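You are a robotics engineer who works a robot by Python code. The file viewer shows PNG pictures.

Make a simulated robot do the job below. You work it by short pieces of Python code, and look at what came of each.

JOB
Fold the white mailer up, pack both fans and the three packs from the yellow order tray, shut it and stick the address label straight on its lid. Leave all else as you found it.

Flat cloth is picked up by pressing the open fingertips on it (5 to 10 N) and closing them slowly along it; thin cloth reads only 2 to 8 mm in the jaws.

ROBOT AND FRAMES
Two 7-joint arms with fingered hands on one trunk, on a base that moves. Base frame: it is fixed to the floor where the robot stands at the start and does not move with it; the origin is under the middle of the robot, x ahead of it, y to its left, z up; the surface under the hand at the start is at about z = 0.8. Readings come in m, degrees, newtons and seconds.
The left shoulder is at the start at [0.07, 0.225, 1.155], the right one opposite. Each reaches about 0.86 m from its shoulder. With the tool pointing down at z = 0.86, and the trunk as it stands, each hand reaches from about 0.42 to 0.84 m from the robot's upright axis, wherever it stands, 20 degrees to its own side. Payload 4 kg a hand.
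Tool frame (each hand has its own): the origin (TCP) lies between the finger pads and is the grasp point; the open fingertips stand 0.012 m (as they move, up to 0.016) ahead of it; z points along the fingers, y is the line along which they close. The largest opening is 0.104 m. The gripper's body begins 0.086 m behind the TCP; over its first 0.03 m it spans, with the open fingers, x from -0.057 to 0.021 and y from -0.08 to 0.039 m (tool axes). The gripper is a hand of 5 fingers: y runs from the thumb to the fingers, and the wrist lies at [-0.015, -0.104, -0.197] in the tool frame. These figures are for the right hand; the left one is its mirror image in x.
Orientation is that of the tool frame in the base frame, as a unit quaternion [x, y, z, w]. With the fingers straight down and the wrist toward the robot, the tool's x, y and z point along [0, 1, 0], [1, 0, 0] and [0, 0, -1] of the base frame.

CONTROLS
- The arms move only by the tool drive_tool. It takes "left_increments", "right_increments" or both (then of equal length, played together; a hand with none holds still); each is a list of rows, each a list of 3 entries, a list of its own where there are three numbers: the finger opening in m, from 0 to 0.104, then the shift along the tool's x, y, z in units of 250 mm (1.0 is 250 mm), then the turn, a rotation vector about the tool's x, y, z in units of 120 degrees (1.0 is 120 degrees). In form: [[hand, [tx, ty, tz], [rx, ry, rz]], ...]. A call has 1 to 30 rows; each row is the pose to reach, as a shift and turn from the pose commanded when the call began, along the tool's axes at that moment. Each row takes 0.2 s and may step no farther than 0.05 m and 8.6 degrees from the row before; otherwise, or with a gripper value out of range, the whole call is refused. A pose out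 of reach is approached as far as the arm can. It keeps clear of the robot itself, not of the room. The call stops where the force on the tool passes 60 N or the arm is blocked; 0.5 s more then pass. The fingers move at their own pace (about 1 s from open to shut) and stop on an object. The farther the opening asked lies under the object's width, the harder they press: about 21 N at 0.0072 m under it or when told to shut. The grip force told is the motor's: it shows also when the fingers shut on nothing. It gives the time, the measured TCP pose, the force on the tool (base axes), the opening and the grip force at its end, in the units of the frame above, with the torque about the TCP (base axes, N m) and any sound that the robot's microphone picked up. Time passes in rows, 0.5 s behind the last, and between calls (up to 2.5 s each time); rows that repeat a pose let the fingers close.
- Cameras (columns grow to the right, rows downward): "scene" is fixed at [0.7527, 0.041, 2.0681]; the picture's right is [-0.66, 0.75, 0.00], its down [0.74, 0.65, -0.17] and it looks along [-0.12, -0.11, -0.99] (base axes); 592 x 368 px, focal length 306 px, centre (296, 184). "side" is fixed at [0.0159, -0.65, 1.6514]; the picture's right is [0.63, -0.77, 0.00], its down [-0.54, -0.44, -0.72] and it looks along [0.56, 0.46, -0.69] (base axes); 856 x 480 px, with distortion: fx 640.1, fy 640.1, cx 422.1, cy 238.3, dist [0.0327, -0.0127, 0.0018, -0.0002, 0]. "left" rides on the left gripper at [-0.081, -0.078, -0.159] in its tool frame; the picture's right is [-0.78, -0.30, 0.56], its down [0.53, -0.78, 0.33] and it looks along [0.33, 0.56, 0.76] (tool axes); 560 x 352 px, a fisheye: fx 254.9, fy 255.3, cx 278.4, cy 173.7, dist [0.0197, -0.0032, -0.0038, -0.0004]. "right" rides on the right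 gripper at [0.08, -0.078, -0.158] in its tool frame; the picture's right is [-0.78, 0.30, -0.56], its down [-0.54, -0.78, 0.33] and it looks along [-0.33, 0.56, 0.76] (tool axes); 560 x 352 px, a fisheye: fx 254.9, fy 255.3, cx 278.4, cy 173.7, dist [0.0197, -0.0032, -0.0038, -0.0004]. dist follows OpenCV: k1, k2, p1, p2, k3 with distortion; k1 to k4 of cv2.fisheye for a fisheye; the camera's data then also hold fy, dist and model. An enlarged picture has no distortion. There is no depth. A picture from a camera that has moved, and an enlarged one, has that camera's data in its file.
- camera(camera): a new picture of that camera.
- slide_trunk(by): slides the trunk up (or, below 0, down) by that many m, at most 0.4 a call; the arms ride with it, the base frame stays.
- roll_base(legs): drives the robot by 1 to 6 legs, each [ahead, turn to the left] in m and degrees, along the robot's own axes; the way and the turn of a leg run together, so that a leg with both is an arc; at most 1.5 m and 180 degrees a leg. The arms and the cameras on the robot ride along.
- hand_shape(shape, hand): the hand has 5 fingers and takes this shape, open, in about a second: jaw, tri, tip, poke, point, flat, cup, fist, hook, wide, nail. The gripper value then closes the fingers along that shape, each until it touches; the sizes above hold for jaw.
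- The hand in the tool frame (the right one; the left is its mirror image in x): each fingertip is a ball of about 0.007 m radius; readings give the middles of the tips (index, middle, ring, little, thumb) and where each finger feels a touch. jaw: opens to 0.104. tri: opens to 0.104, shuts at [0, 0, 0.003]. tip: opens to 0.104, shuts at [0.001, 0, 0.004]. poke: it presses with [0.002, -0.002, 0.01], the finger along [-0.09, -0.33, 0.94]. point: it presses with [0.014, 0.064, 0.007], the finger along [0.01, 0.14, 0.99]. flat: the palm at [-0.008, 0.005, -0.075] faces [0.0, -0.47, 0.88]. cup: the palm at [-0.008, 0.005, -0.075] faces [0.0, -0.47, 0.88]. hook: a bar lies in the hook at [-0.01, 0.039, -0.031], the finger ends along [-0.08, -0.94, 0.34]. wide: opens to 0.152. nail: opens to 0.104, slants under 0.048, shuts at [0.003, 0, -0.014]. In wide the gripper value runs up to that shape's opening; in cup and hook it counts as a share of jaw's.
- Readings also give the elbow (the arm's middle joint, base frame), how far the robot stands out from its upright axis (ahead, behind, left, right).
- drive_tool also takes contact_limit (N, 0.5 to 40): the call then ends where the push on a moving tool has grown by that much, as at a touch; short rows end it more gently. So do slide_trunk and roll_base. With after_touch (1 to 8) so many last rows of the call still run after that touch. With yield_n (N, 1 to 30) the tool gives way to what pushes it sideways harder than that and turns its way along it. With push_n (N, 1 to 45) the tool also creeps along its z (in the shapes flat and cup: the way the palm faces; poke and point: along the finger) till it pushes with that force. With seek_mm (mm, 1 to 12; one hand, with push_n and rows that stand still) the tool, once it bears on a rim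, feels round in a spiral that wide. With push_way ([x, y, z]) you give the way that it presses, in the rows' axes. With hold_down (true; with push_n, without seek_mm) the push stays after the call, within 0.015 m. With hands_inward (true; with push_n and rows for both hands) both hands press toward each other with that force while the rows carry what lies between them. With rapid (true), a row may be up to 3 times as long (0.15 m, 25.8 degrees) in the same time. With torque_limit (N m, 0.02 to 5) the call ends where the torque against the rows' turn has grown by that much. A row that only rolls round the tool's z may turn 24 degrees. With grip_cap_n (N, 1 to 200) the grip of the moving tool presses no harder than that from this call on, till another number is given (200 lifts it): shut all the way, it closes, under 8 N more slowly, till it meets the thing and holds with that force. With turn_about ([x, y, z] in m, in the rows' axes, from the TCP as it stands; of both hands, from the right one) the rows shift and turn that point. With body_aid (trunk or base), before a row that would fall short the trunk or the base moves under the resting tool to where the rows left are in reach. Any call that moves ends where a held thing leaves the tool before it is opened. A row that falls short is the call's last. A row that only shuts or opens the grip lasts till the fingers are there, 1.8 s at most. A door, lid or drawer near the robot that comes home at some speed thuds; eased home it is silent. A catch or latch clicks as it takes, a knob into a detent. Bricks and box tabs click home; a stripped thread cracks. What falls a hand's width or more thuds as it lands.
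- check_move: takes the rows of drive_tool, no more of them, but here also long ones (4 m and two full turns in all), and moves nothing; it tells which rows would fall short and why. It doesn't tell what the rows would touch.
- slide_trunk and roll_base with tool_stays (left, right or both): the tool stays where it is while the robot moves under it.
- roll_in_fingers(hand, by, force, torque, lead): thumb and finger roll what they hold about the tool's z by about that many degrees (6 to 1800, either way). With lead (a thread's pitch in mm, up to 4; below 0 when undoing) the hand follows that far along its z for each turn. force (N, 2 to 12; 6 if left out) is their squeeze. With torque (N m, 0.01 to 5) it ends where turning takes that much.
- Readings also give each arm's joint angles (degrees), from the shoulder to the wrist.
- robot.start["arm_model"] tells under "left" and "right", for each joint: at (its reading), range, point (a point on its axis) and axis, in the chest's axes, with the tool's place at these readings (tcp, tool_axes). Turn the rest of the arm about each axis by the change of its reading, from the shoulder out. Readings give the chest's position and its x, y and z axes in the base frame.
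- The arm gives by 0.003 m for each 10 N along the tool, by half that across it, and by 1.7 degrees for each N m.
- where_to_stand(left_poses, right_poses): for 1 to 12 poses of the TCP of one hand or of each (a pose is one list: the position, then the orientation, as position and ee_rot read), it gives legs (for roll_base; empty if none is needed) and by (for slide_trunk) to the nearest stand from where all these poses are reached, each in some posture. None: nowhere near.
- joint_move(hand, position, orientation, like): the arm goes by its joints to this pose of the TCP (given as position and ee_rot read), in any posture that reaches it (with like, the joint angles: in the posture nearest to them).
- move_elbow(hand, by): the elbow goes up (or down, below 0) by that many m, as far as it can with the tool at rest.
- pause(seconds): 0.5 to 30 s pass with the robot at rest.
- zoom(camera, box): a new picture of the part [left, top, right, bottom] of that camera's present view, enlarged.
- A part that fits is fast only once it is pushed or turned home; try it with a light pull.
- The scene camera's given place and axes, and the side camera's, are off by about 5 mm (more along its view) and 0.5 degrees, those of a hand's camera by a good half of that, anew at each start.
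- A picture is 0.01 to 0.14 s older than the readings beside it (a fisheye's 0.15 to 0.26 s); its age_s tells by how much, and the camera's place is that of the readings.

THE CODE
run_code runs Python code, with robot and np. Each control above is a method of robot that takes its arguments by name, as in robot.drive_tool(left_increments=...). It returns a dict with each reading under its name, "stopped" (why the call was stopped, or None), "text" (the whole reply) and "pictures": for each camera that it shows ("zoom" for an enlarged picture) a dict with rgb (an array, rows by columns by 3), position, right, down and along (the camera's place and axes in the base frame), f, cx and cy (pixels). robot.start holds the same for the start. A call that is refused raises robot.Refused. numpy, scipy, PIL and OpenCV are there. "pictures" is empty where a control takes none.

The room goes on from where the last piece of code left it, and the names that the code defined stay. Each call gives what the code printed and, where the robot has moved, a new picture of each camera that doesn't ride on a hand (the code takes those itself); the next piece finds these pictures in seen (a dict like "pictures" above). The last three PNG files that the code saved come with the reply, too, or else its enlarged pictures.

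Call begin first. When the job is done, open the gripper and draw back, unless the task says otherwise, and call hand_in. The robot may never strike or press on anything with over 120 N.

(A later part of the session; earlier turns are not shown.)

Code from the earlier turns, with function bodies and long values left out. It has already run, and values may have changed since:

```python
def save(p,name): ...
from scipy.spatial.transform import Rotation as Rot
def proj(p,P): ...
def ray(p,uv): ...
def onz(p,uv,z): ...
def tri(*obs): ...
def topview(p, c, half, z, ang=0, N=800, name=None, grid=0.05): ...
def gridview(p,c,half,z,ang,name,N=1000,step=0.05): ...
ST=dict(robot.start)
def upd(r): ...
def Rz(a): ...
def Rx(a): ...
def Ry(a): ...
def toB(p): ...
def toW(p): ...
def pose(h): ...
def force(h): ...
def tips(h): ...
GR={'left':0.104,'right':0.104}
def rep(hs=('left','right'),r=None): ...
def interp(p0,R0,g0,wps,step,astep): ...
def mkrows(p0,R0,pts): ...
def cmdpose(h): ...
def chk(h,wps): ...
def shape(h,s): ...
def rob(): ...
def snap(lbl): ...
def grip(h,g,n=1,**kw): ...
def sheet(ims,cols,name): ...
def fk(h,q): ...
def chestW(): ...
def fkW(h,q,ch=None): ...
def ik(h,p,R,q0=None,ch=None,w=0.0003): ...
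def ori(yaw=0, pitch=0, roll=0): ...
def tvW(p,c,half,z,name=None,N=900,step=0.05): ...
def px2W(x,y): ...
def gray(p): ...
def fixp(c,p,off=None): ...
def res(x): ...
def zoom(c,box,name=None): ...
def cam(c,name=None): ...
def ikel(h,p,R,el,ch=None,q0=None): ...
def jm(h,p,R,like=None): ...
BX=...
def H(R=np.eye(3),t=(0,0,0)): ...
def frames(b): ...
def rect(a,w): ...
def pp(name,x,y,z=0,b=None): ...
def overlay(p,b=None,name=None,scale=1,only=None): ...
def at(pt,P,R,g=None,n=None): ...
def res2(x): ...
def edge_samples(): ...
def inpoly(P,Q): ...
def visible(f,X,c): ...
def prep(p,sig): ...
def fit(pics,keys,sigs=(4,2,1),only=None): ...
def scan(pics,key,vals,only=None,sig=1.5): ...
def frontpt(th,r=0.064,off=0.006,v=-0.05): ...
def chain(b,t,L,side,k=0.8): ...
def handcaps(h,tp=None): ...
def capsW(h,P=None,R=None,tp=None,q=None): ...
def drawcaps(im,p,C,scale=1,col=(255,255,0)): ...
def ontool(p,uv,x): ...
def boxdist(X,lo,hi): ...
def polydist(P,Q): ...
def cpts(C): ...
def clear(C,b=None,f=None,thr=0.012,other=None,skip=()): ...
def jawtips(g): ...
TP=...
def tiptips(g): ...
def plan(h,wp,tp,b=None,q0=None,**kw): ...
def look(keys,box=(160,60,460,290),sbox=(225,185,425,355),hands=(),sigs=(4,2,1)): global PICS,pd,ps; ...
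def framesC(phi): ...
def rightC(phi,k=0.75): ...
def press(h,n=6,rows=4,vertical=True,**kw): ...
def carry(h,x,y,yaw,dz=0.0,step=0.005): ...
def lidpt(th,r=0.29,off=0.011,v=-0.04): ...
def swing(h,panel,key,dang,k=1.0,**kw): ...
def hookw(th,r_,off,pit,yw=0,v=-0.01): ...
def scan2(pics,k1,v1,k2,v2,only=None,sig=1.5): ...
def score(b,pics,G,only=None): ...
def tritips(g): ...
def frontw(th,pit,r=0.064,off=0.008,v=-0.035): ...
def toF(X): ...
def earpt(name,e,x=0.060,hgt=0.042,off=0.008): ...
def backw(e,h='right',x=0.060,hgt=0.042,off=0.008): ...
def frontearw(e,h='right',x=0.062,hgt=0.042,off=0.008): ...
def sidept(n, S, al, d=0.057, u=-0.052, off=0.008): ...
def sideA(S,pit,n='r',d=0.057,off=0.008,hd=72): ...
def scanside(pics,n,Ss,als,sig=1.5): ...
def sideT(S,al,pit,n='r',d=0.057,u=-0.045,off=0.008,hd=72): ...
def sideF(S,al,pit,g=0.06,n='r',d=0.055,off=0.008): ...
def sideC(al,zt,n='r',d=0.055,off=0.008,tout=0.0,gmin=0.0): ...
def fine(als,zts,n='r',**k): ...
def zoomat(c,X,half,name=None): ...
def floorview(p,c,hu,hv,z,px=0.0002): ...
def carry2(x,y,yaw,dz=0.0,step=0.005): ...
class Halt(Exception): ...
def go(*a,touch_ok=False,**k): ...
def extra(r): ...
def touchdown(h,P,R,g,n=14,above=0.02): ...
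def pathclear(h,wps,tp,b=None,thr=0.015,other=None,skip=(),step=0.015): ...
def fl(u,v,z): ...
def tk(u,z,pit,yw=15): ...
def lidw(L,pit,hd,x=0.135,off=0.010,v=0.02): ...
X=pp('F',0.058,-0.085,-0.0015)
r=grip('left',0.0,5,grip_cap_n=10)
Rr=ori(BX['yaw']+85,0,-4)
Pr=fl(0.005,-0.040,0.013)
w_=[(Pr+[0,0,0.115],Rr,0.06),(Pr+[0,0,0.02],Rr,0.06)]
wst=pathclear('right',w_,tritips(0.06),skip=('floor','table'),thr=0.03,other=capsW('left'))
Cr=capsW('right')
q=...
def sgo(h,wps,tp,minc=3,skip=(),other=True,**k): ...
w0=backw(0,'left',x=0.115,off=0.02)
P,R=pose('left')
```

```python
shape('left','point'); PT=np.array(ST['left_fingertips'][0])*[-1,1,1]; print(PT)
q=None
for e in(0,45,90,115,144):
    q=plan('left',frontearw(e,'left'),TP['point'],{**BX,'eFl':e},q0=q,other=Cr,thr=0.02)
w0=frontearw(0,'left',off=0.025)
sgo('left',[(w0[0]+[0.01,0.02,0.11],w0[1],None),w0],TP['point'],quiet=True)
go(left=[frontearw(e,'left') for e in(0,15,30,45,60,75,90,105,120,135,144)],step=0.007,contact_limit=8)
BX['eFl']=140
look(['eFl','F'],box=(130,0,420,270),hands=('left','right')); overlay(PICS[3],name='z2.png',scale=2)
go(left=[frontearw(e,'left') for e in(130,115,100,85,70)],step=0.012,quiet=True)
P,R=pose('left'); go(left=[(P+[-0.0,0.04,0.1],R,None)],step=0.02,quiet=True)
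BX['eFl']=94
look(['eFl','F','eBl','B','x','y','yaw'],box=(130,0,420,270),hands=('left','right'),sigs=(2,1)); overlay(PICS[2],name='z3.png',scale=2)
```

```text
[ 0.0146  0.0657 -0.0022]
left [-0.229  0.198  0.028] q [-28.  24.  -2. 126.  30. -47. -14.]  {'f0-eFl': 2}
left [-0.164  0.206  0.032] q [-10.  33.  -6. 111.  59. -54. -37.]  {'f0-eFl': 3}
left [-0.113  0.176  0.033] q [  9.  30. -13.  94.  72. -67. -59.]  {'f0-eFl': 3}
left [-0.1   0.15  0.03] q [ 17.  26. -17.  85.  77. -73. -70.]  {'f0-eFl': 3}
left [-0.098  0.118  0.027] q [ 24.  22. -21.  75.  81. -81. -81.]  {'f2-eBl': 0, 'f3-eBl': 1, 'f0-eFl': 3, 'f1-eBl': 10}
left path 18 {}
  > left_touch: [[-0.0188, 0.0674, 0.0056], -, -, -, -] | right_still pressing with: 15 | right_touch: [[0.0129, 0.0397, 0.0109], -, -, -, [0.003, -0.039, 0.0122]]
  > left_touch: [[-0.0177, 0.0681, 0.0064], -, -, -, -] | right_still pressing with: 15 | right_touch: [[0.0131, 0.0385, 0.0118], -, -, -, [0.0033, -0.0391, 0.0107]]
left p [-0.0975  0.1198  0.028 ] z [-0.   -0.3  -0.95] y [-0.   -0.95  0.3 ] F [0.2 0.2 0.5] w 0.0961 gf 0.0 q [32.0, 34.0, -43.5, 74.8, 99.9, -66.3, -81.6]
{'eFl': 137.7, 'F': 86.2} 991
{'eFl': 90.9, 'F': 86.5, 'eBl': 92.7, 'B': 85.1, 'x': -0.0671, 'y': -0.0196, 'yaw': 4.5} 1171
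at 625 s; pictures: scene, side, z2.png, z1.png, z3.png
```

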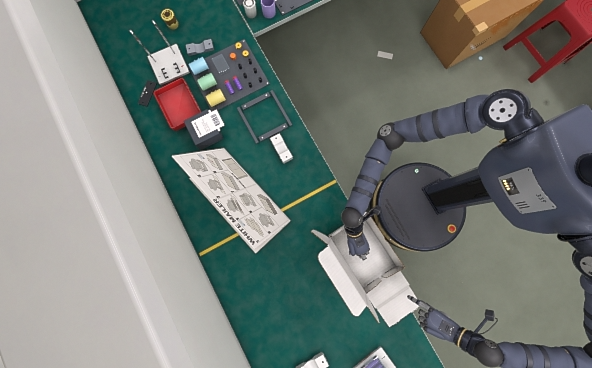

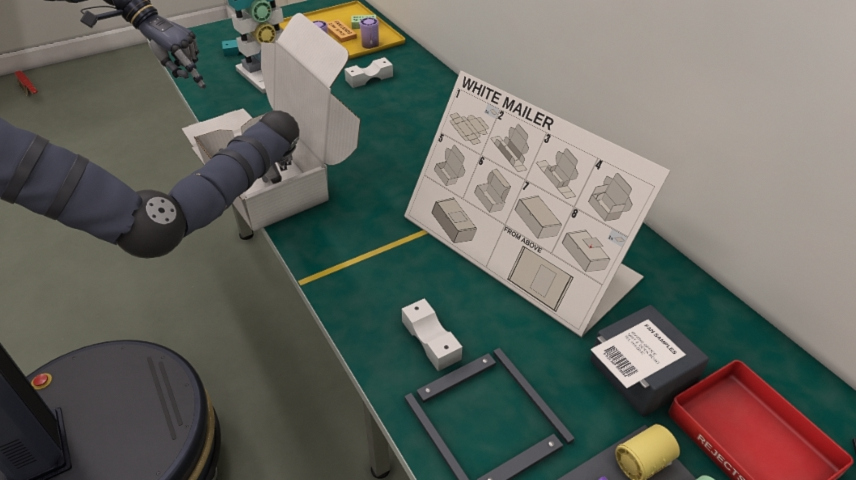

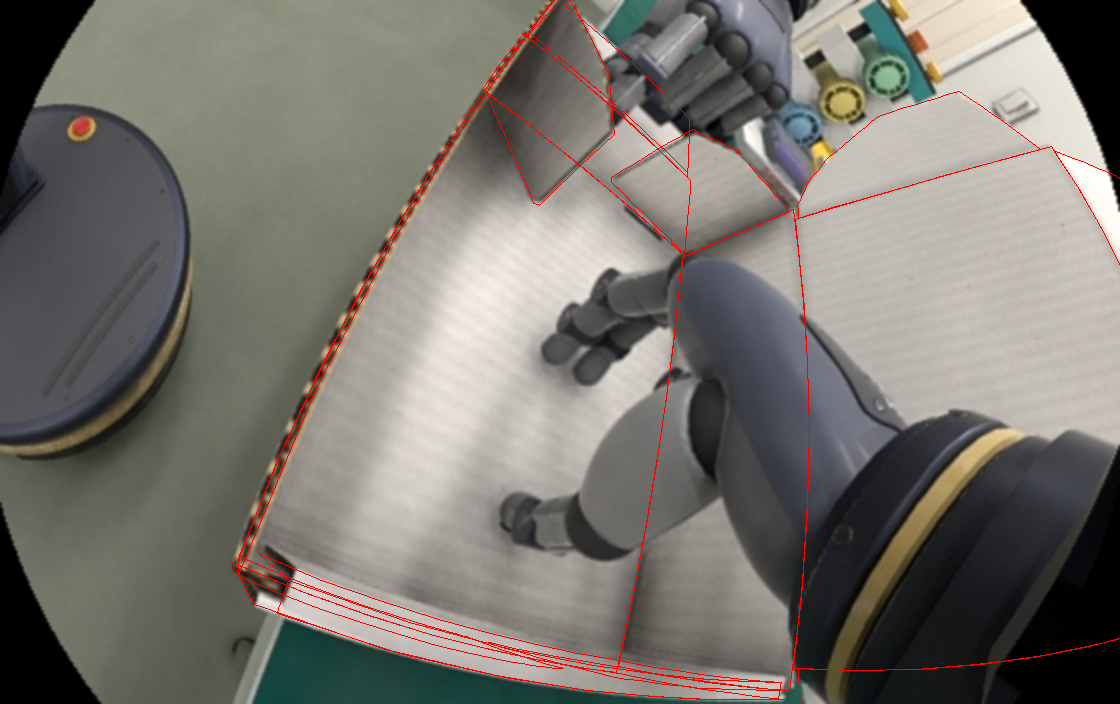

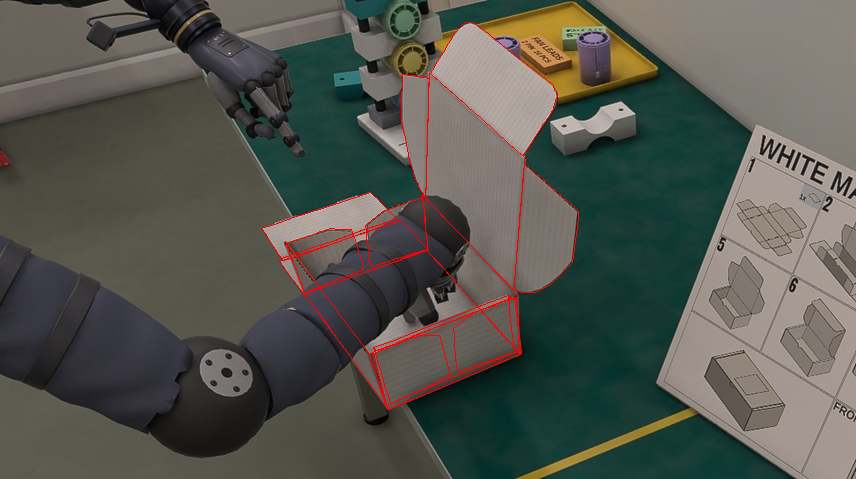

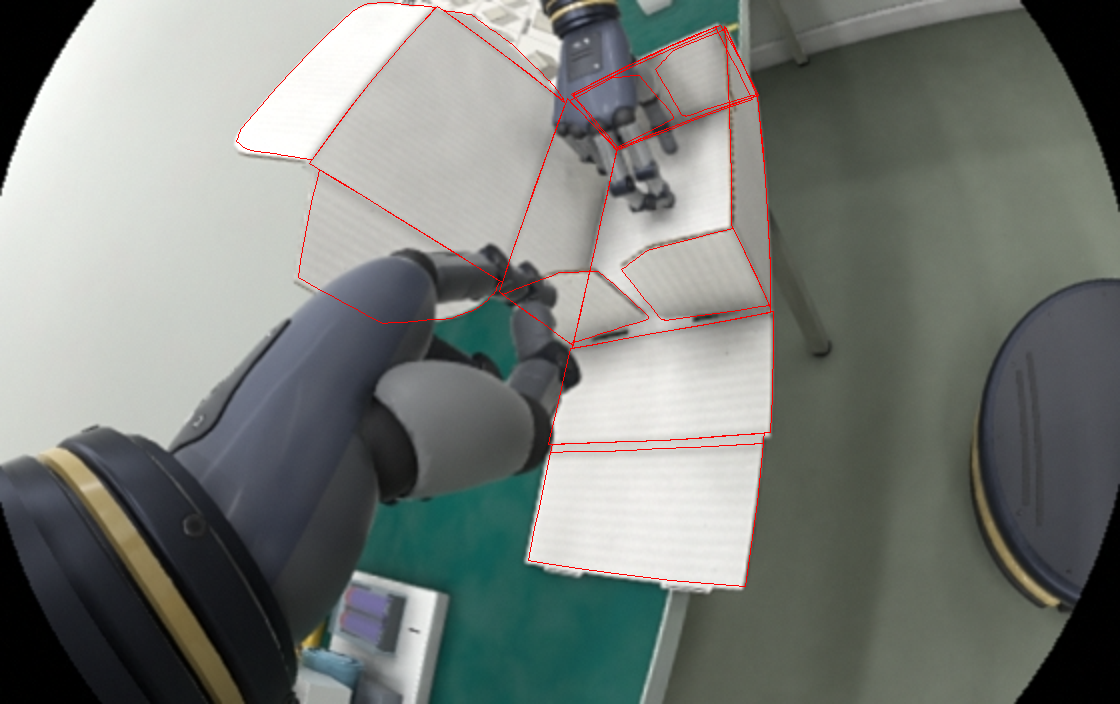

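```python
shape('left','jaw')
WA_=[sideA(0,58,'l',d=0.11,off=0.03),sideA(0,58,'l',off=0.03)]+[sideA(S,p,'l') for S,p in((0,58),(15,58),(30,55),(45,50),(60,44),(75,37),(92,30))]
WT=[sideT(S,al,p,'l') for S,al,p in((86,30,25),(90,40,18),(90,50,12))]
q=None
for w_,S,al in zip(WA_+WT,(0,0,0,15,30,45,60,75,90,86,90,90),[0]*9+[30,40,50]):
    q=plan('left',w_,jawtips(0.07),{**BX,'Sl':S,'Al':al/2,'Il':al/2},q0=q,other=capsW('right'),thr=0.02)
pre=[(WA_[0][0]+[0,0.01,0.1],ori(BX['yaw']-72,45),0.07)]
print(chk('left',pre+WA_+WT).split('\n')[0])
sgo('left',pre+[WA_[0]],jawtips(0.07),quiet=True)
go(left=[WA_[1]],step=0.01,contact_limit=4,quiet=True)
go(left=WA_[2:]+WT,step=0.009,contact_limit=8)
BX.update(Sl=90,Al=25,Il=25)
look(None,box=(130,0,420,270),hands=('left','right')); overlay(PICS[3],name='z2.png',scale=2)
```

```text
left [-0.136  0.28   0.007] q [  13.   30.   -3.   41.  129.  -93. -120.]  {'th-table': 15}
left [-0.132  0.227  0.007] q [   9.   26.   -4.   52.  128.  -85. -117.]  {'th-Il': 11, 'th-table': 11}
left [-0.132  0.227  0.029] q [   6.   27.   -3.   59.  128.  -83. -113.]  {'th-Il': -6, 'th-table': 11}
left [-0.132  0.225  0.067] q [   3.   29.   -1.   69.  129.  -79. -107.]  {'th-Il': 0}
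left [-0.13   0.211  0.102] q [  1.  32.  -1.  81. 127. -72. -99.]  {'th-Il': 0}
left [-0.128  0.188  0.131] q [  0.  35.  -4.  92. 122. -64. -89.]  {'th-Il': 0}
left [-0.124  0.157  0.154] q [  3.  38.  -8. 101. 113. -56. -76.]  {'th-Il': 0}
left [-0.12   0.12   0.167] q [  9.  39. -16. 107.  99. -52. -60.]  {'th-Il': 0}
left [-0.116  0.075  0.171] q [ 16.  36. -23. 110.  82. -53. -44.]  {'th-Il': -5}
left [-0.107  0.057  0.166] q [ 21.  33. -28. 109.  75. -57. -36.]  {'th-Il': 0}
left [-0.104  0.036  0.156] q [ 26.  29. -33. 108.  66. -62. -29.]  {'th-Il': 0}
left [-0.103  0.025  0.146] q [ 30.  27. -37. 106.  61. -67. -24.]  {'th-Il': 0}
every row is in reach
left path 13 {}
  > left_touch: [-, -, -, -, [-0.0015, -0.0375, 0.0069]] | right_still pressing with: 15 | right_touch: [[0.0126, 0.0386, 0.0115], -, -, -, [0.0032, -0.0409, 0.0113]]
  > left_touch: [-, -, -, -, [-0.0014, -0.04, 0.0073]] | right_still pressing with: 15 | right_touch: [[0.0132, 0.0378, 0.0119], -, -, -, [0.0034, -0.0393, 0.0114]]
left p [-0.1025  0.0273  0.1468] z [ 0.08 -0.19 -0.98] y [ 0.37 -0.9   0.2 ] F [-0.8  2.3  0.9] w 0.0686 gf 0.2 q [43.4, 37.8, -56.9, 106.1, 68.1, -51.9, -15.8]
at 645 s; pictures: scene, side, z1.png, z2.png
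```

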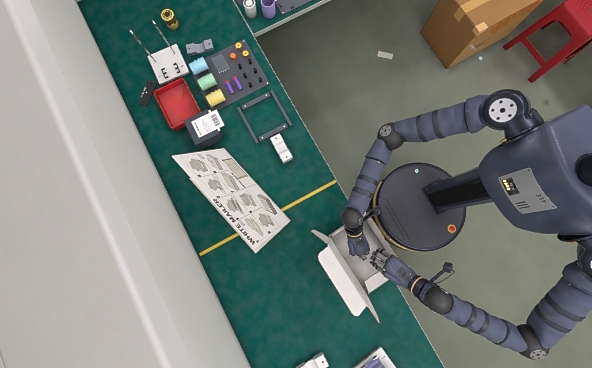

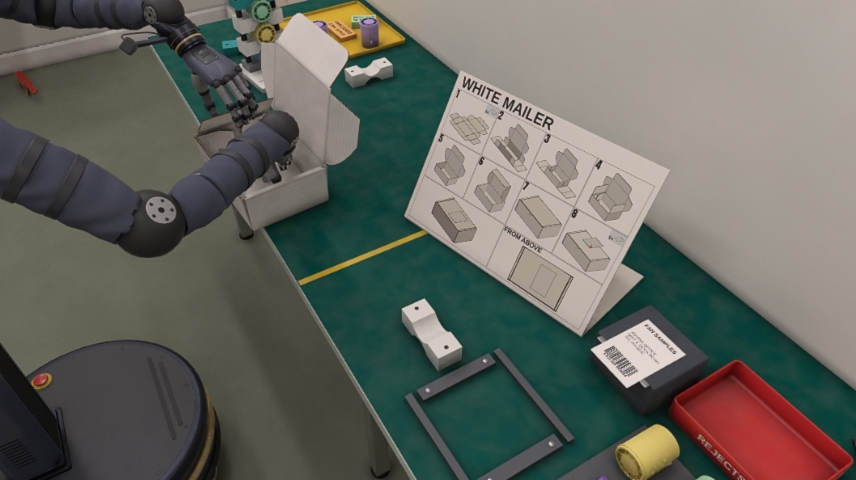

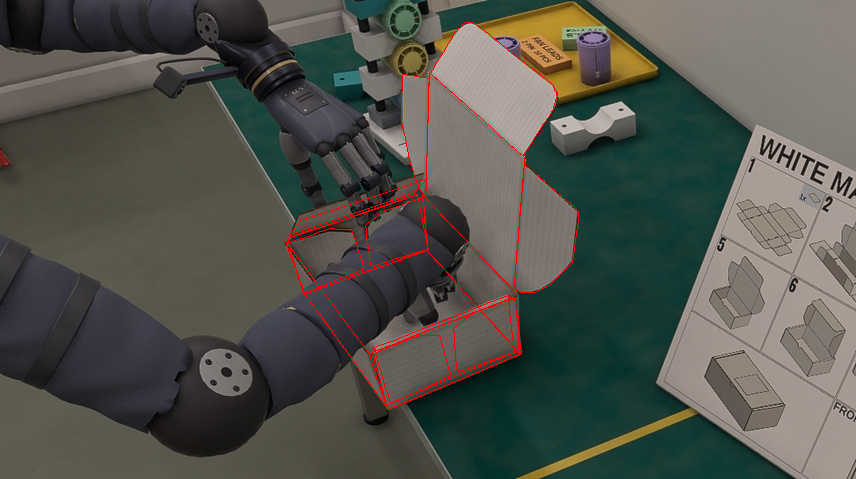

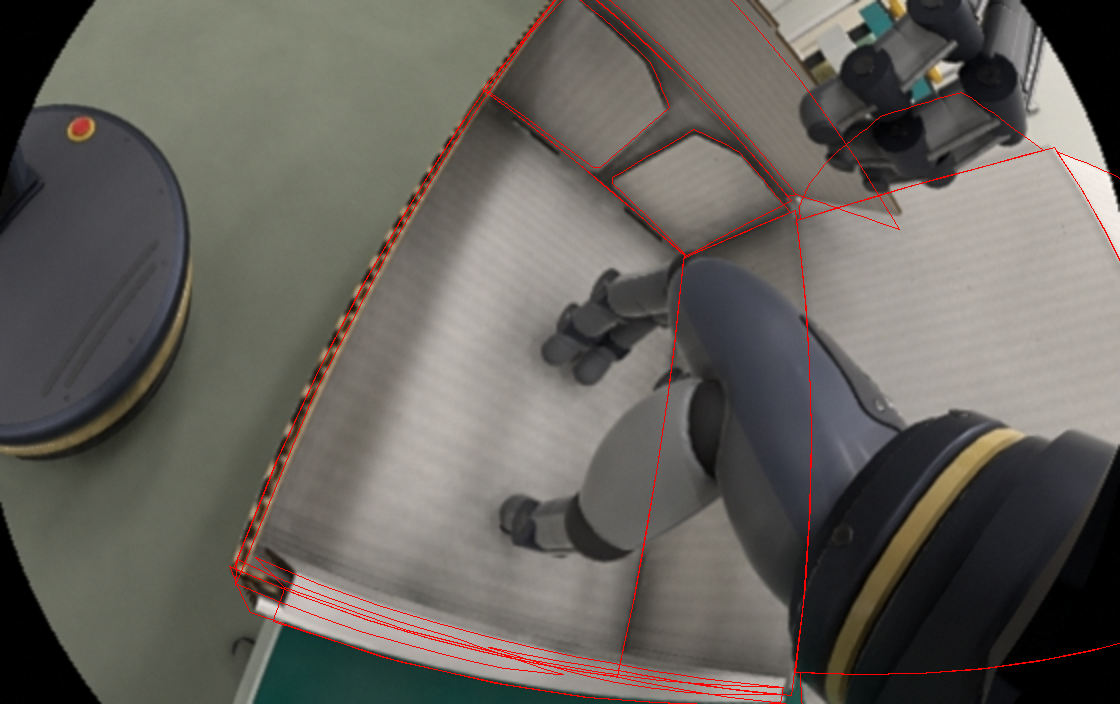

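```python
go(left=[sideT(S,al,p,'l') for S,al,p in((86,30,25),(75,15,35),(60,5,42),(45,0,48))],step=0.012,quiet=True)
P,R=pose('left'); go(left=[(P+[0,0.07,0.02],R,None)],step=0.02,quiet=True)
look(None,box=(130,0,420,270),hands=('left','right'))
scanside([PICS[0],PICS[2],PICS[3]],'l',range(46,80,2),range(-4,30,3))
WB=[sideF(S,al,p,n='l') for S,al,p in((50,5,50),(62,8,50),(78,20,45),(90,40,42),(90,65,36))]
WC_=[sideC(al,zt,'l')[0] for al,zt in((85,0.058),(100,0.058),(120,0.052),(140,0.042),(160,0.034),(175,0.030))]
q=None
for w_,al in zip(WB[2:]+WC_,(20,40,65,85,100,120,140,160,175)): q=plan('left',w_,jawtips(w_[2]),{**BX,'Sl':90 if al>20 else 78,'Al':al/2,'Il':al/2},q0=q,other=capsW('right'),thr=0.02,skip=('eFl','eBl','Sl','Il','Al'))
print(chk('left',WB+WC_).split('\n')[0])
sgo('left',[(WB[0][0]+[0,0.02,0.01],WB[0][1],0.06),WB[0]],jawtips(0.06),step=0.02,quiet=True)
go(left=WB[1:]+WC_[:2],step=0.007,contact_limit=10)
BX.update(Sl=90,Al=50,Il=50)
look(None,box=(130,0,420,270),hands=('left','right')); overlay(PICS[3],name='z2.png',scale=2); zoom('left',[210,130,430,352],'z3.png')
```

```text
S,alpha (58, 14) 115
left [-0.093  0.154  0.122] q [ 26.  38. -30.  73. 128. -74. -94.]  {}
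left [-0.089  0.106  0.118] q [ 27.  35. -33.  77. 122. -67. -89.]  {}
left [-0.088  0.088  0.105] q [ 29.  35. -38.  79. 116. -63. -84.]  {}
left [-0.087  0.082  0.086] q [ 30.  34. -40.  78. 113. -62. -84.]  {}
left [-0.087  0.08   0.078] q [ 34.  35. -45.  82. 102. -60. -72.]  {}
left [-0.087  0.081  0.065] q [ 38.  35. -51.  84.  92. -60. -62.]  {}
left [-0.087  0.085  0.051] q [ 40.  34. -54.  84.  87. -61. -58.]  {}
left [-0.088  0.092  0.041] q [ 42.  33. -56.  83.  82. -62. -55.]  {}
left [-0.088  0.099  0.035] q [ 43.  33. -58.  83.  78. -64. -52.]  {}
every row is in reach
left path 7 {}
  > left_touch: [-, [0.0088, 0.0384, 0.0121], -, -, -] | right_still pressing with: 15 | right_touch: [[0.013, 0.0386, 0.012], -, -, -, [0.0036, -0.0404, 0.0107]]
left p [-0.0852  0.0814  0.0799] z [ 0.04 -0.39 -0.92] y [ 0.08 -0.92  0.39] F [-0.8  0.3  0.8] w 0.0622 gf 0.1 q [35.0, 36.0, -47.1, 82.3, 104.1, -58.0, -73.1]
at 660 s; pictures: scene, side, z1.png, z2.png, z3.png
```

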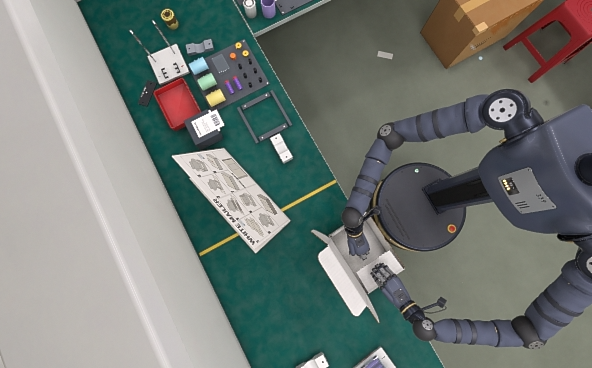

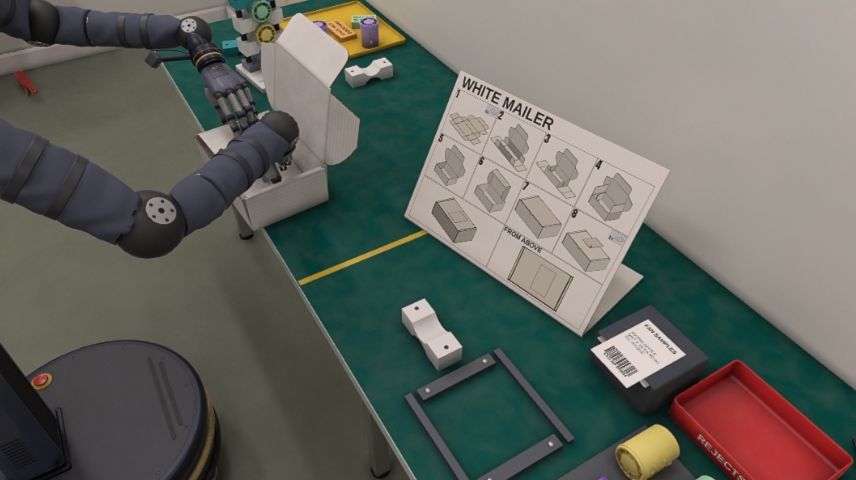

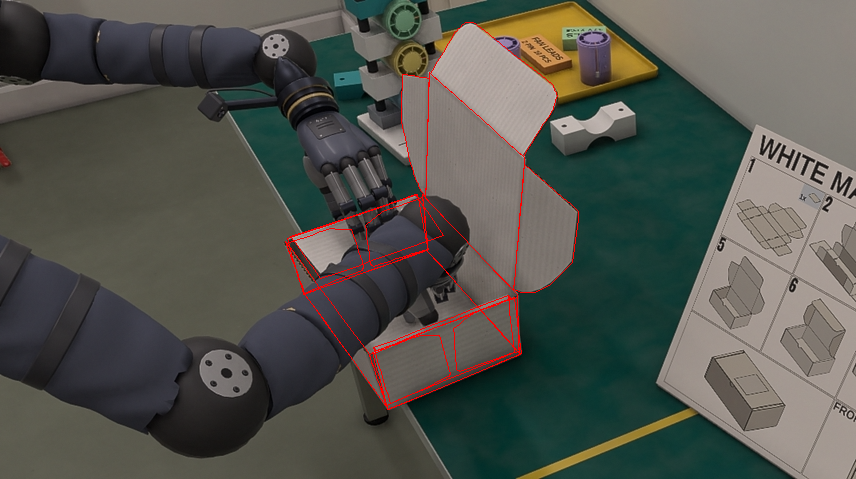

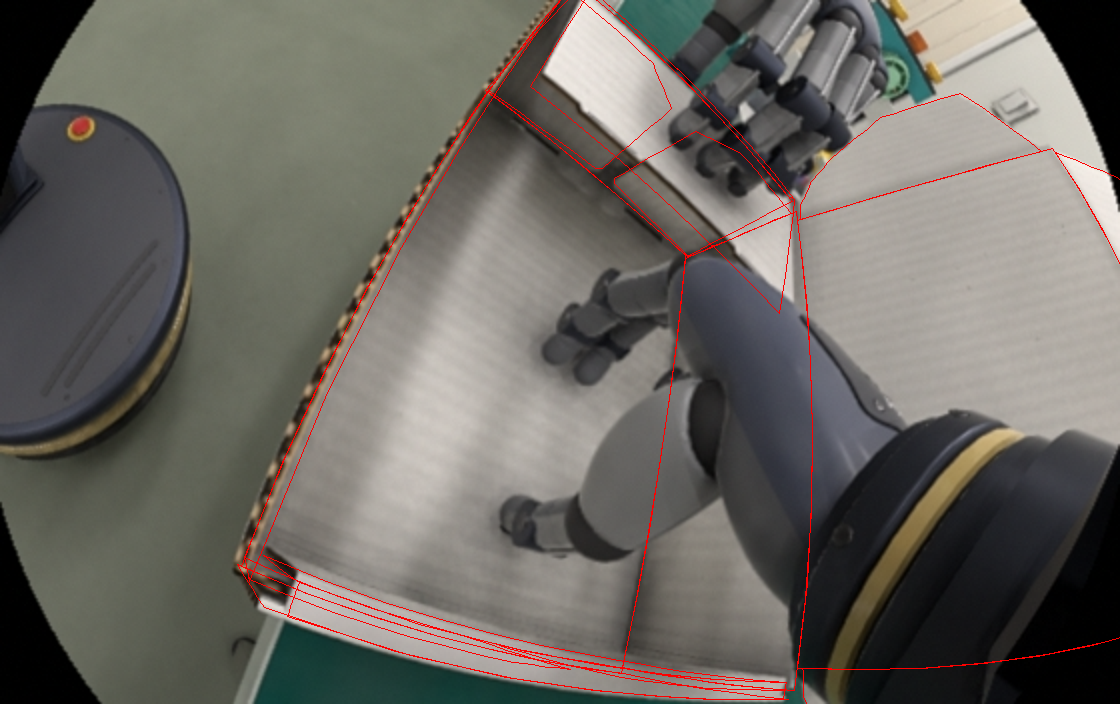

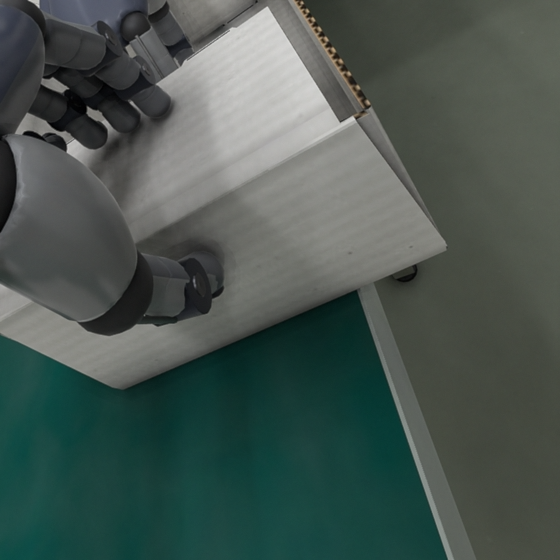

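```python
als=np.arange(106,161,6.); zts=np.interp(als,[100,120,140,160,175],[0.058,0.052,0.042,0.034,0.030])
r=go(left=fine(als,zts,'l'),step=0.007,contact_limit=12,grip_cap_n=21)
zoomat('right',fl(0,0.118,0.02),60,'z1.png')
als=np.array([164,168,172,175,178,180.]); zts=np.interp(als,[160,175],[0.034,0.030])
r=go(left=fine(als,zts,'l'),step=0.004,contact_limit=15)
r=grip('left',0.0,6); print(extra(r)); rep('left'); print(toF(tips('left')))
BX.update(Sl=90,Al=90,Il=90)
pz=zoomat('right',fl(0,0.118,0.0),55,'z2.png'); floorview(pz,(0,0.118),0.09,0.02,0).save('z3.png')
```

```text
> left_touch: [[-0.0056, 0.0167, 0.0062], [0.0112, 0.0178, 0.0059], -, -, [0.0003, -0.013, 0.0012]] | right_still pressing with: 15 | right_touch: [[0.0137, 0.0393, 0.0129], -, -, -, [0.0026, -0.0399, 0.0105]]
left p [-0.0884  0.0931  0.0401] z [-0.   -0.02 -1.  ] y [ 0.07 -1.    0.02] F [-0.9  0.6  2.6] w 0.0321 gf 9.4 q [43.0, 34.2, -59.0, 83.4, 83.4, -61.2, -54.6]
px [309.  84.]
  > left_touch: [[-0.006, 0.0126, 0.0054], [0.0121, 0.0145, 0.008], -, -, [-0.0002, -0.011, 0.0025]] | right_still pressing with: 15 | right_touch: [[0.0131, 0.0388, 0.0114], -, -, -, [0.0028, -0.0411, 0.0115]]
left p [-0.0875  0.0978  0.0385] z [-0.01  0.09 -1.  ] y [ 0.08 -0.99 -0.09] F [-0.7 -2.2  7.2] w 0.0226 gf 21.1 q [45.7, 33.0, -62.0, 83.9, 77.6, -64.1, -48.7]
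left_mean force: [-1.26, -2.76, 6.97] | left_touch: [[-0.0058, 0.0133, 0.0046], [0.0116, 0.0148, 0.0068], [0.0269, 0.0123, 0.0015], -, [0.0004, -0.0111, 0.0017]] | right_mean force: [-0.49, 0.29, 15.53] | right_still pressing with: 15 | right_touch: [[0.0126, 0.0389, 0.0122], -, -, -, [0.0029, -0.0401, 0.0108]]
left p [-0.0876  0.098   0.0385] z [-0.01  0.09 -1.  ] y [ 0.07 -0.99 -0.09] F [ 0.3 -2.6  7.3] w 0.022 gf 20.2 q [45.7, 33.0, -62.0, 83.9, 77.6, -64.1, -48.8]
[[-0.0178  0.1026  0.0307]
 [-0.0005  0.1011  0.031 ]
 [ 0.0152  0.1018  0.0339]
 [ 0.0307  0.1014  0.0464]
 [-0.0123  0.1344  0.0335]]
px [297.  93.]
at 666 s; pictures: scene, side, z1.png, z2.png, z3.png
```

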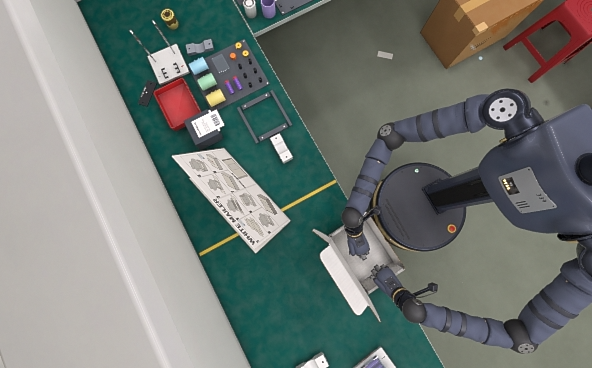

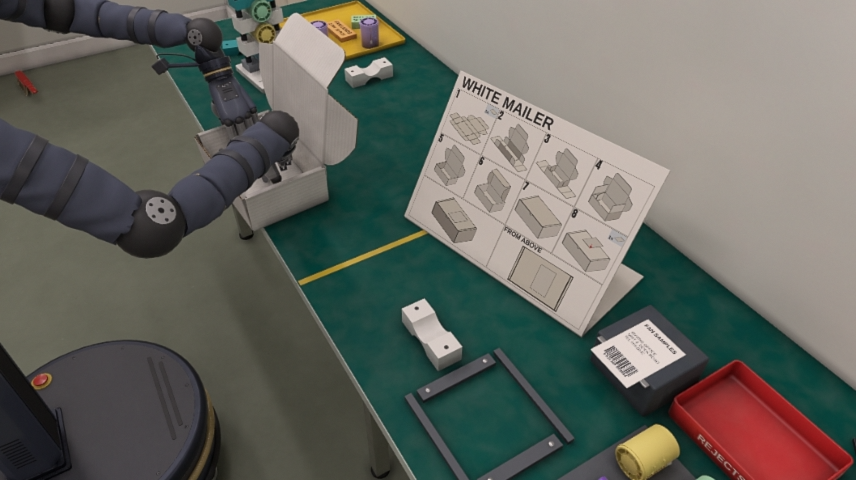

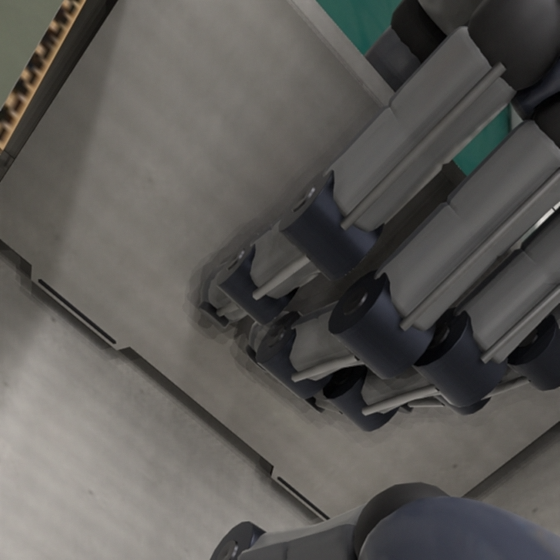

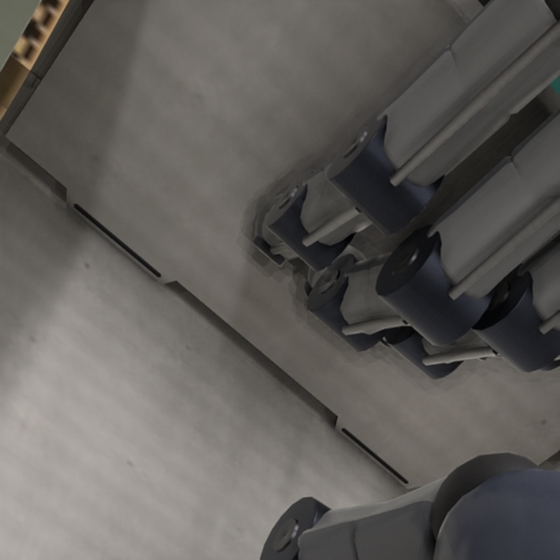

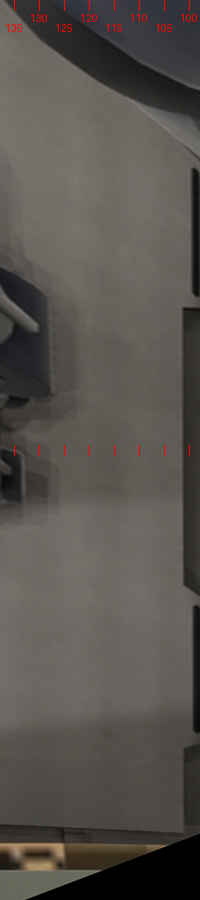

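```python
def nudge(h,d,n=3,dR=None,g=None,**k):
    R=pose(h)[1]; g=GR[h] if g is None else g; GR[h]=g
    rv=np.zeros(3) if dR is None else np.degrees(Rot.from_matrix(R.T@dR@R).as_rotvec())/120
    rows=[[float(g),[float(x) for x in R.T@np.array(d,float)*(i+1)/n/0.25],[float(x) for x in rv*(i+1)/n]] for i in range(n)]
    r=upd(robot.drive_tool(**{h+'_increments':rows+[rows[-1]]*2},**k)); print(' ',extra(r),r['stopped']); rep(h); return r
for i in range(3):
    r=nudge('left',[0,0.001,0.002],2)
    if ST['left_width']<0.015: break
print(toF(tips('left')))
pz=zoomat('right',fl(0,0.118,0.0),55,'z2.png')
```

```text
left_mean force: [-0.92, -4.93, 2.79] | left_touch: [[-0.0059, 0.0133, 0.0056], [0.0113, 0.0141, 0.0063], [0.0272, 0.0118, 0.0022], -, [-0.0004, -0.0103, 0.0017]] | right_mean force: [-0.55, 1.16, 16.3] | right_still pressing with: 15 | right_touch: [[0.0136, 0.0387, 0.0119], -, -, -, [0.0032, -0.0408, 0.0112]] None
left p [-0.0888  0.0979  0.0395] z [-0.01  0.09 -1.  ] y [ 0.07 -0.99 -0.09] F [ 0.6 -3.4  3.5] w 0.022 gf 20.4 q [45.7, 33.1, -62.0, 84.1, 77.7, -64.2, -48.8]
  left_mean force: [-0.04, -4.65, -0.07] | left_touch: [[-0.0057, 0.0138, 0.0045], [0.0121, 0.0136, 0.0058], [0.0273, 0.012, 0.001], -, [-0.0004, -0.0093, 0.0006]] | right_mean force: [-1.48, 0.32, 15.67] | right_still pressing with: 15 | right_touch: [[0.0126, 0.0385, 0.0118], -, -, -, [0.0022, -0.0404, 0.0105]] None
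left p [-0.0885  0.0987  0.0398] z [-0.01  0.1  -1.  ] y [ 0.07 -0.99 -0.1 ] F [ 0.9 -4.5  0.1] w 0.0212 gf 20.8 q [45.7, 33.3, -62.0, 84.3, 77.7, -64.4, -48.6]
  left_mean force: [-1.38, -4.64, 0.16] | left_touch: [[-0.0052, 0.0122, 0.0049], [0.0121, 0.0126, 0.0056], [0.0274, 0.0122, 0.0005], -, [0.0008, -0.0081, 0.0018]] | right_mean force: [0.22, 0.9, 14.78] | right_still pressing with: 15 | right_touch: [[0.0128, 0.0391, 0.0116], -, -, -, [0.0023, -0.0398, 0.0115]] None
left p [-0.0885  0.1009  0.0392] z [-0.01  0.1  -0.99] y [ 0.07 -0.99 -0.1 ] F [ 0.1 -5.7  0. ] w 0.0203 gf 20.4 q [45.8, 33.3, -62.0, 84.2, 77.8, -64.6, -48.7]
[[-0.0184  0.1056  0.0313]
 [-0.0011  0.1041  0.0316]
 [ 0.0146  0.1048  0.0344]
 [ 0.0301  0.1042  0.0467]
 [-0.0121  0.1351  0.036 ]]
px [297.  93.]
at 669 s; pictures: scene, side, z2.png
```

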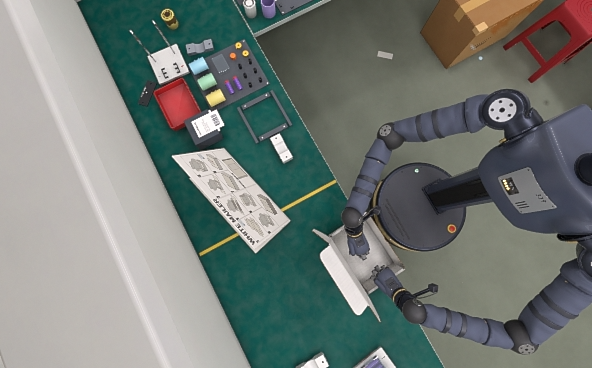

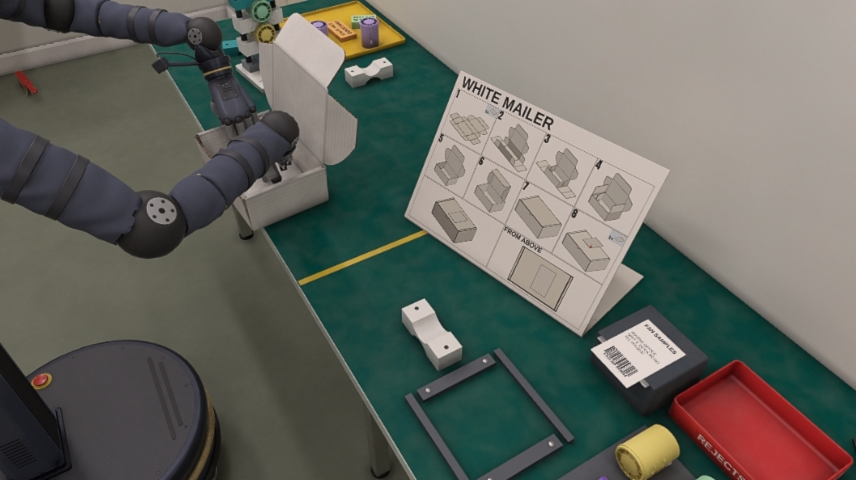

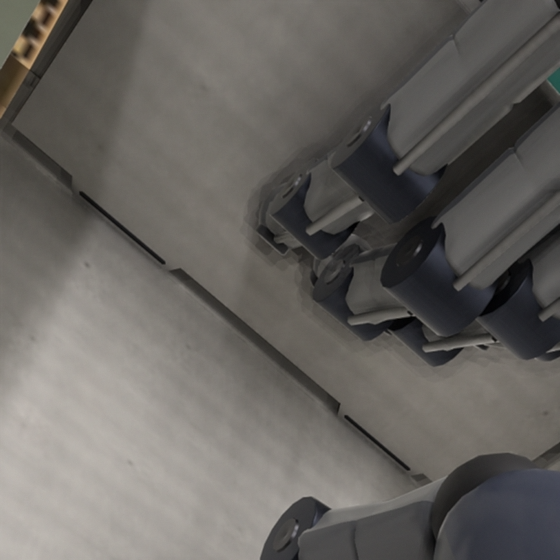

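```python
ax=frames(BX)['floor'][:3,0]
for i in range(4):
    r=nudge('left',[0,0.0,0.0005],3,dR=Rot.from_rotvec(-ax*np.radians(4)).as_matrix())
    print(toF(tips('left'))[[0,1,4]].round(4).tolist())
    if ST['left_width']<0.012: break
pz=zoomat('right',fl(0,0.118,0.0),55,'z2.png')
```

```text
left_mean force: [-0.31, -3.63, -0.1] | left_touch: [[-0.0067, 0.0109, 0.0044], [0.0131, 0.0116, 0.0043], [0.0266, 0.0106, 0.0016], -, [0.0002, -0.0066, 0.0022]] | right_mean force: [-0.43, 0.59, 14.73] | right_still pressing with: 15 | right_touch: [[0.0127, 0.0388, 0.012], -, -, -, [0.0031, -0.0408, 0.0107]] None
left p [-0.0896  0.1014  0.0388] z [-0.    0.04 -1.  ] y [ 0.07 -1.   -0.04] F [ 0.8 -4.  -0.1] w 0.0178 gf 21.0 q [44.1, 34.4, -60.2, 84.0, 80.9, -62.8, -52.2]
[[-0.0199, 0.1073, 0.0322], [-0.0008, 0.1068, 0.0324], [-0.0127, 0.1345, 0.035]]
  left_mean force: [-0.29, -0.07, -0.74] | left_touch: [[-0.0063, 0.0052, 0.0031], [0.0098, 0.005, 0.0016], [0.0264, 0.0055, -0.002], -, [0.0003, -0.0039, 0.0018]] | right_mean force: [-0.59, -0.12, 15.07] | right_still pressing with: 15 | right_touch: [[0.013, 0.0378, 0.0109], -, -, -, [0.0034, -0.0395, 0.0112]] None
left p [-0.0886  0.1036  0.0425] z [-0.   -0.03 -1.  ] y [ 0.08 -1.    0.03] F [-0.1 -0.3 -1.6] w 0.0101 gf 20.6 q [42.4, 35.5, -58.0, 83.9, 84.4, -61.4, -55.9]
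[[-0.0176, 0.1147, 0.037], [-0.002, 0.1142, 0.0371], [-0.0118, 0.1337, 0.038]]
px [295.  93.]
at 672 s; pictures: scene, side, z2.png
```

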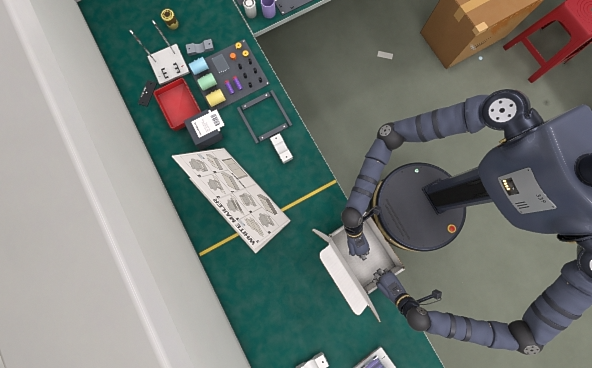

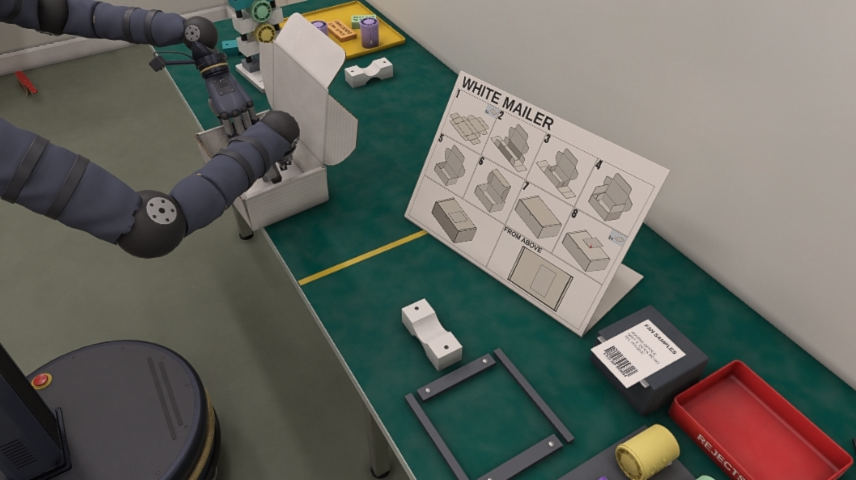

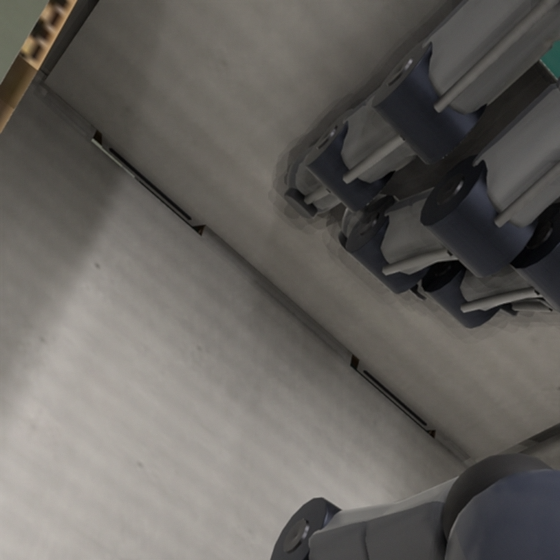

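```python
for i in range(4):
    r=nudge('left',[0,0.0,-0.0012],3,dR=Rot.from_rotvec(ax*np.radians(4)).as_matrix())
    if 'heard' in r['text']: break
pz=zoomat('right',fl(0,0.118,0.0),55,'z2.png')
r=grip('left',0.03,4); print(extra(r))
pz=zoomat('right',fl(0,0.118,0.0),55,'z3.png')
```

```text
left_mean force: [0.48, 0.05, -0.06] | left_touch: [[-0.0073, 0.0043, 0.0039], [0.0113, 0.0054, 0.0031], -, -, [0.0007, -0.0042, 0.0018]] | right_mean force: [-0.38, 0.17, 15.36] | right_still pressing with: 15 | right_touch: [[0.0128, 0.039, 0.011], -, -, -, [0.0035, -0.0399, 0.0111]] None
left p [-0.0883  0.1037  0.0403] z [-0.01  0.04 -1.  ] y [ 0.08 -1.   -0.04] F [2.1 0.1 0.3] w 0.0064 gf 20.3 q [44.1, 34.6, -59.8, 84.1, 81.0, -63.1, -52.2]
  left_mean force: [2.17, -1.39, -0.26] | left_touch: [[-0.0055, 0.0049, 0.0044], [0.0109, 0.0052, 0.0024], -, [0.0429, 0.0028, -0.0122], [0.0005, -0.004, 0.0021]] | right_mean force: [-0.95, 0.64, 14.8] | right_still pressing with: 15 | right_touch: [[0.0124, 0.0387, 0.0122], -, -, -, [0.0031, -0.0403, 0.0112]] None
left p [-0.0892  0.1036  0.0408] z [-0.01  0.11 -0.99] y [ 0.08 -0.99 -0.11] F [ 2.9 -0.5  0.1] w 0.0064 gf 20.9 q [46.5, 33.9, -62.9, 84.8, 77.9, -64.4, -48.0]
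  left_mean force: [0.09, -0.93, 2.99] | left_touch: [[-0.0058, 0.0048, 0.0044], [0.0117, 0.0048, 0.0027], -, -, [0.0008, -0.0051, 0.0016]] | right_mean force: [0.55, 1.04, 14.65] | right_still pressing with: 15 | right_touch: [[0.0132, 0.039, 0.012], -, -, -, [0.0031, -0.0399, 0.0113]] None
left p [-0.0896  0.1027  0.0406] z [-0.02  0.18 -0.98] y [ 0.07 -0.98 -0.18] F [-0.8 -1.7  3.3] w 0.0065 gf 20.9 q [48.2, 32.5, -64.8, 84.5, 74.7, -66.8, -44.8]
  left_mean force: [-0.46, -2.03, 3.06] | left_touch: [[-0.0055, 0.0054, 0.0042], [0.013, 0.005, 0.0042], -, -, [0.0, -0.0047, 0.0026]] | right_mean force: [0.91, 0.38, 14.18] | right_still pressing with: 15 | right_touch: [[0.013, 0.0389, 0.0119], -, -, -, [0.0025, -0.0397, 0.0107]] None
left p [-0.0897  0.1023  0.0405] z [-0.02  0.24 -0.97] y [ 0.07 -0.97 -0.24] F [-0.2 -1.8  2.8] w 0.0064 gf 20.9 q [49.7, 31.1, -66.5, 84.2, 72.0, -69.2, -42.0]
px [296.  92.]
left_mean force: [-0.23, -0.57, 0.7] | right_mean force: [0.19, 0.04, 14.43] | right_still pressing with: 15 | right_touch: [[0.0139, 0.0383, 0.0121], -, -, -, [0.0022, -0.0405, 0.0107]] | heard: click, click
px [296.  92.]
at 679 s; pictures: scene, side, z2.png, z3.png
```

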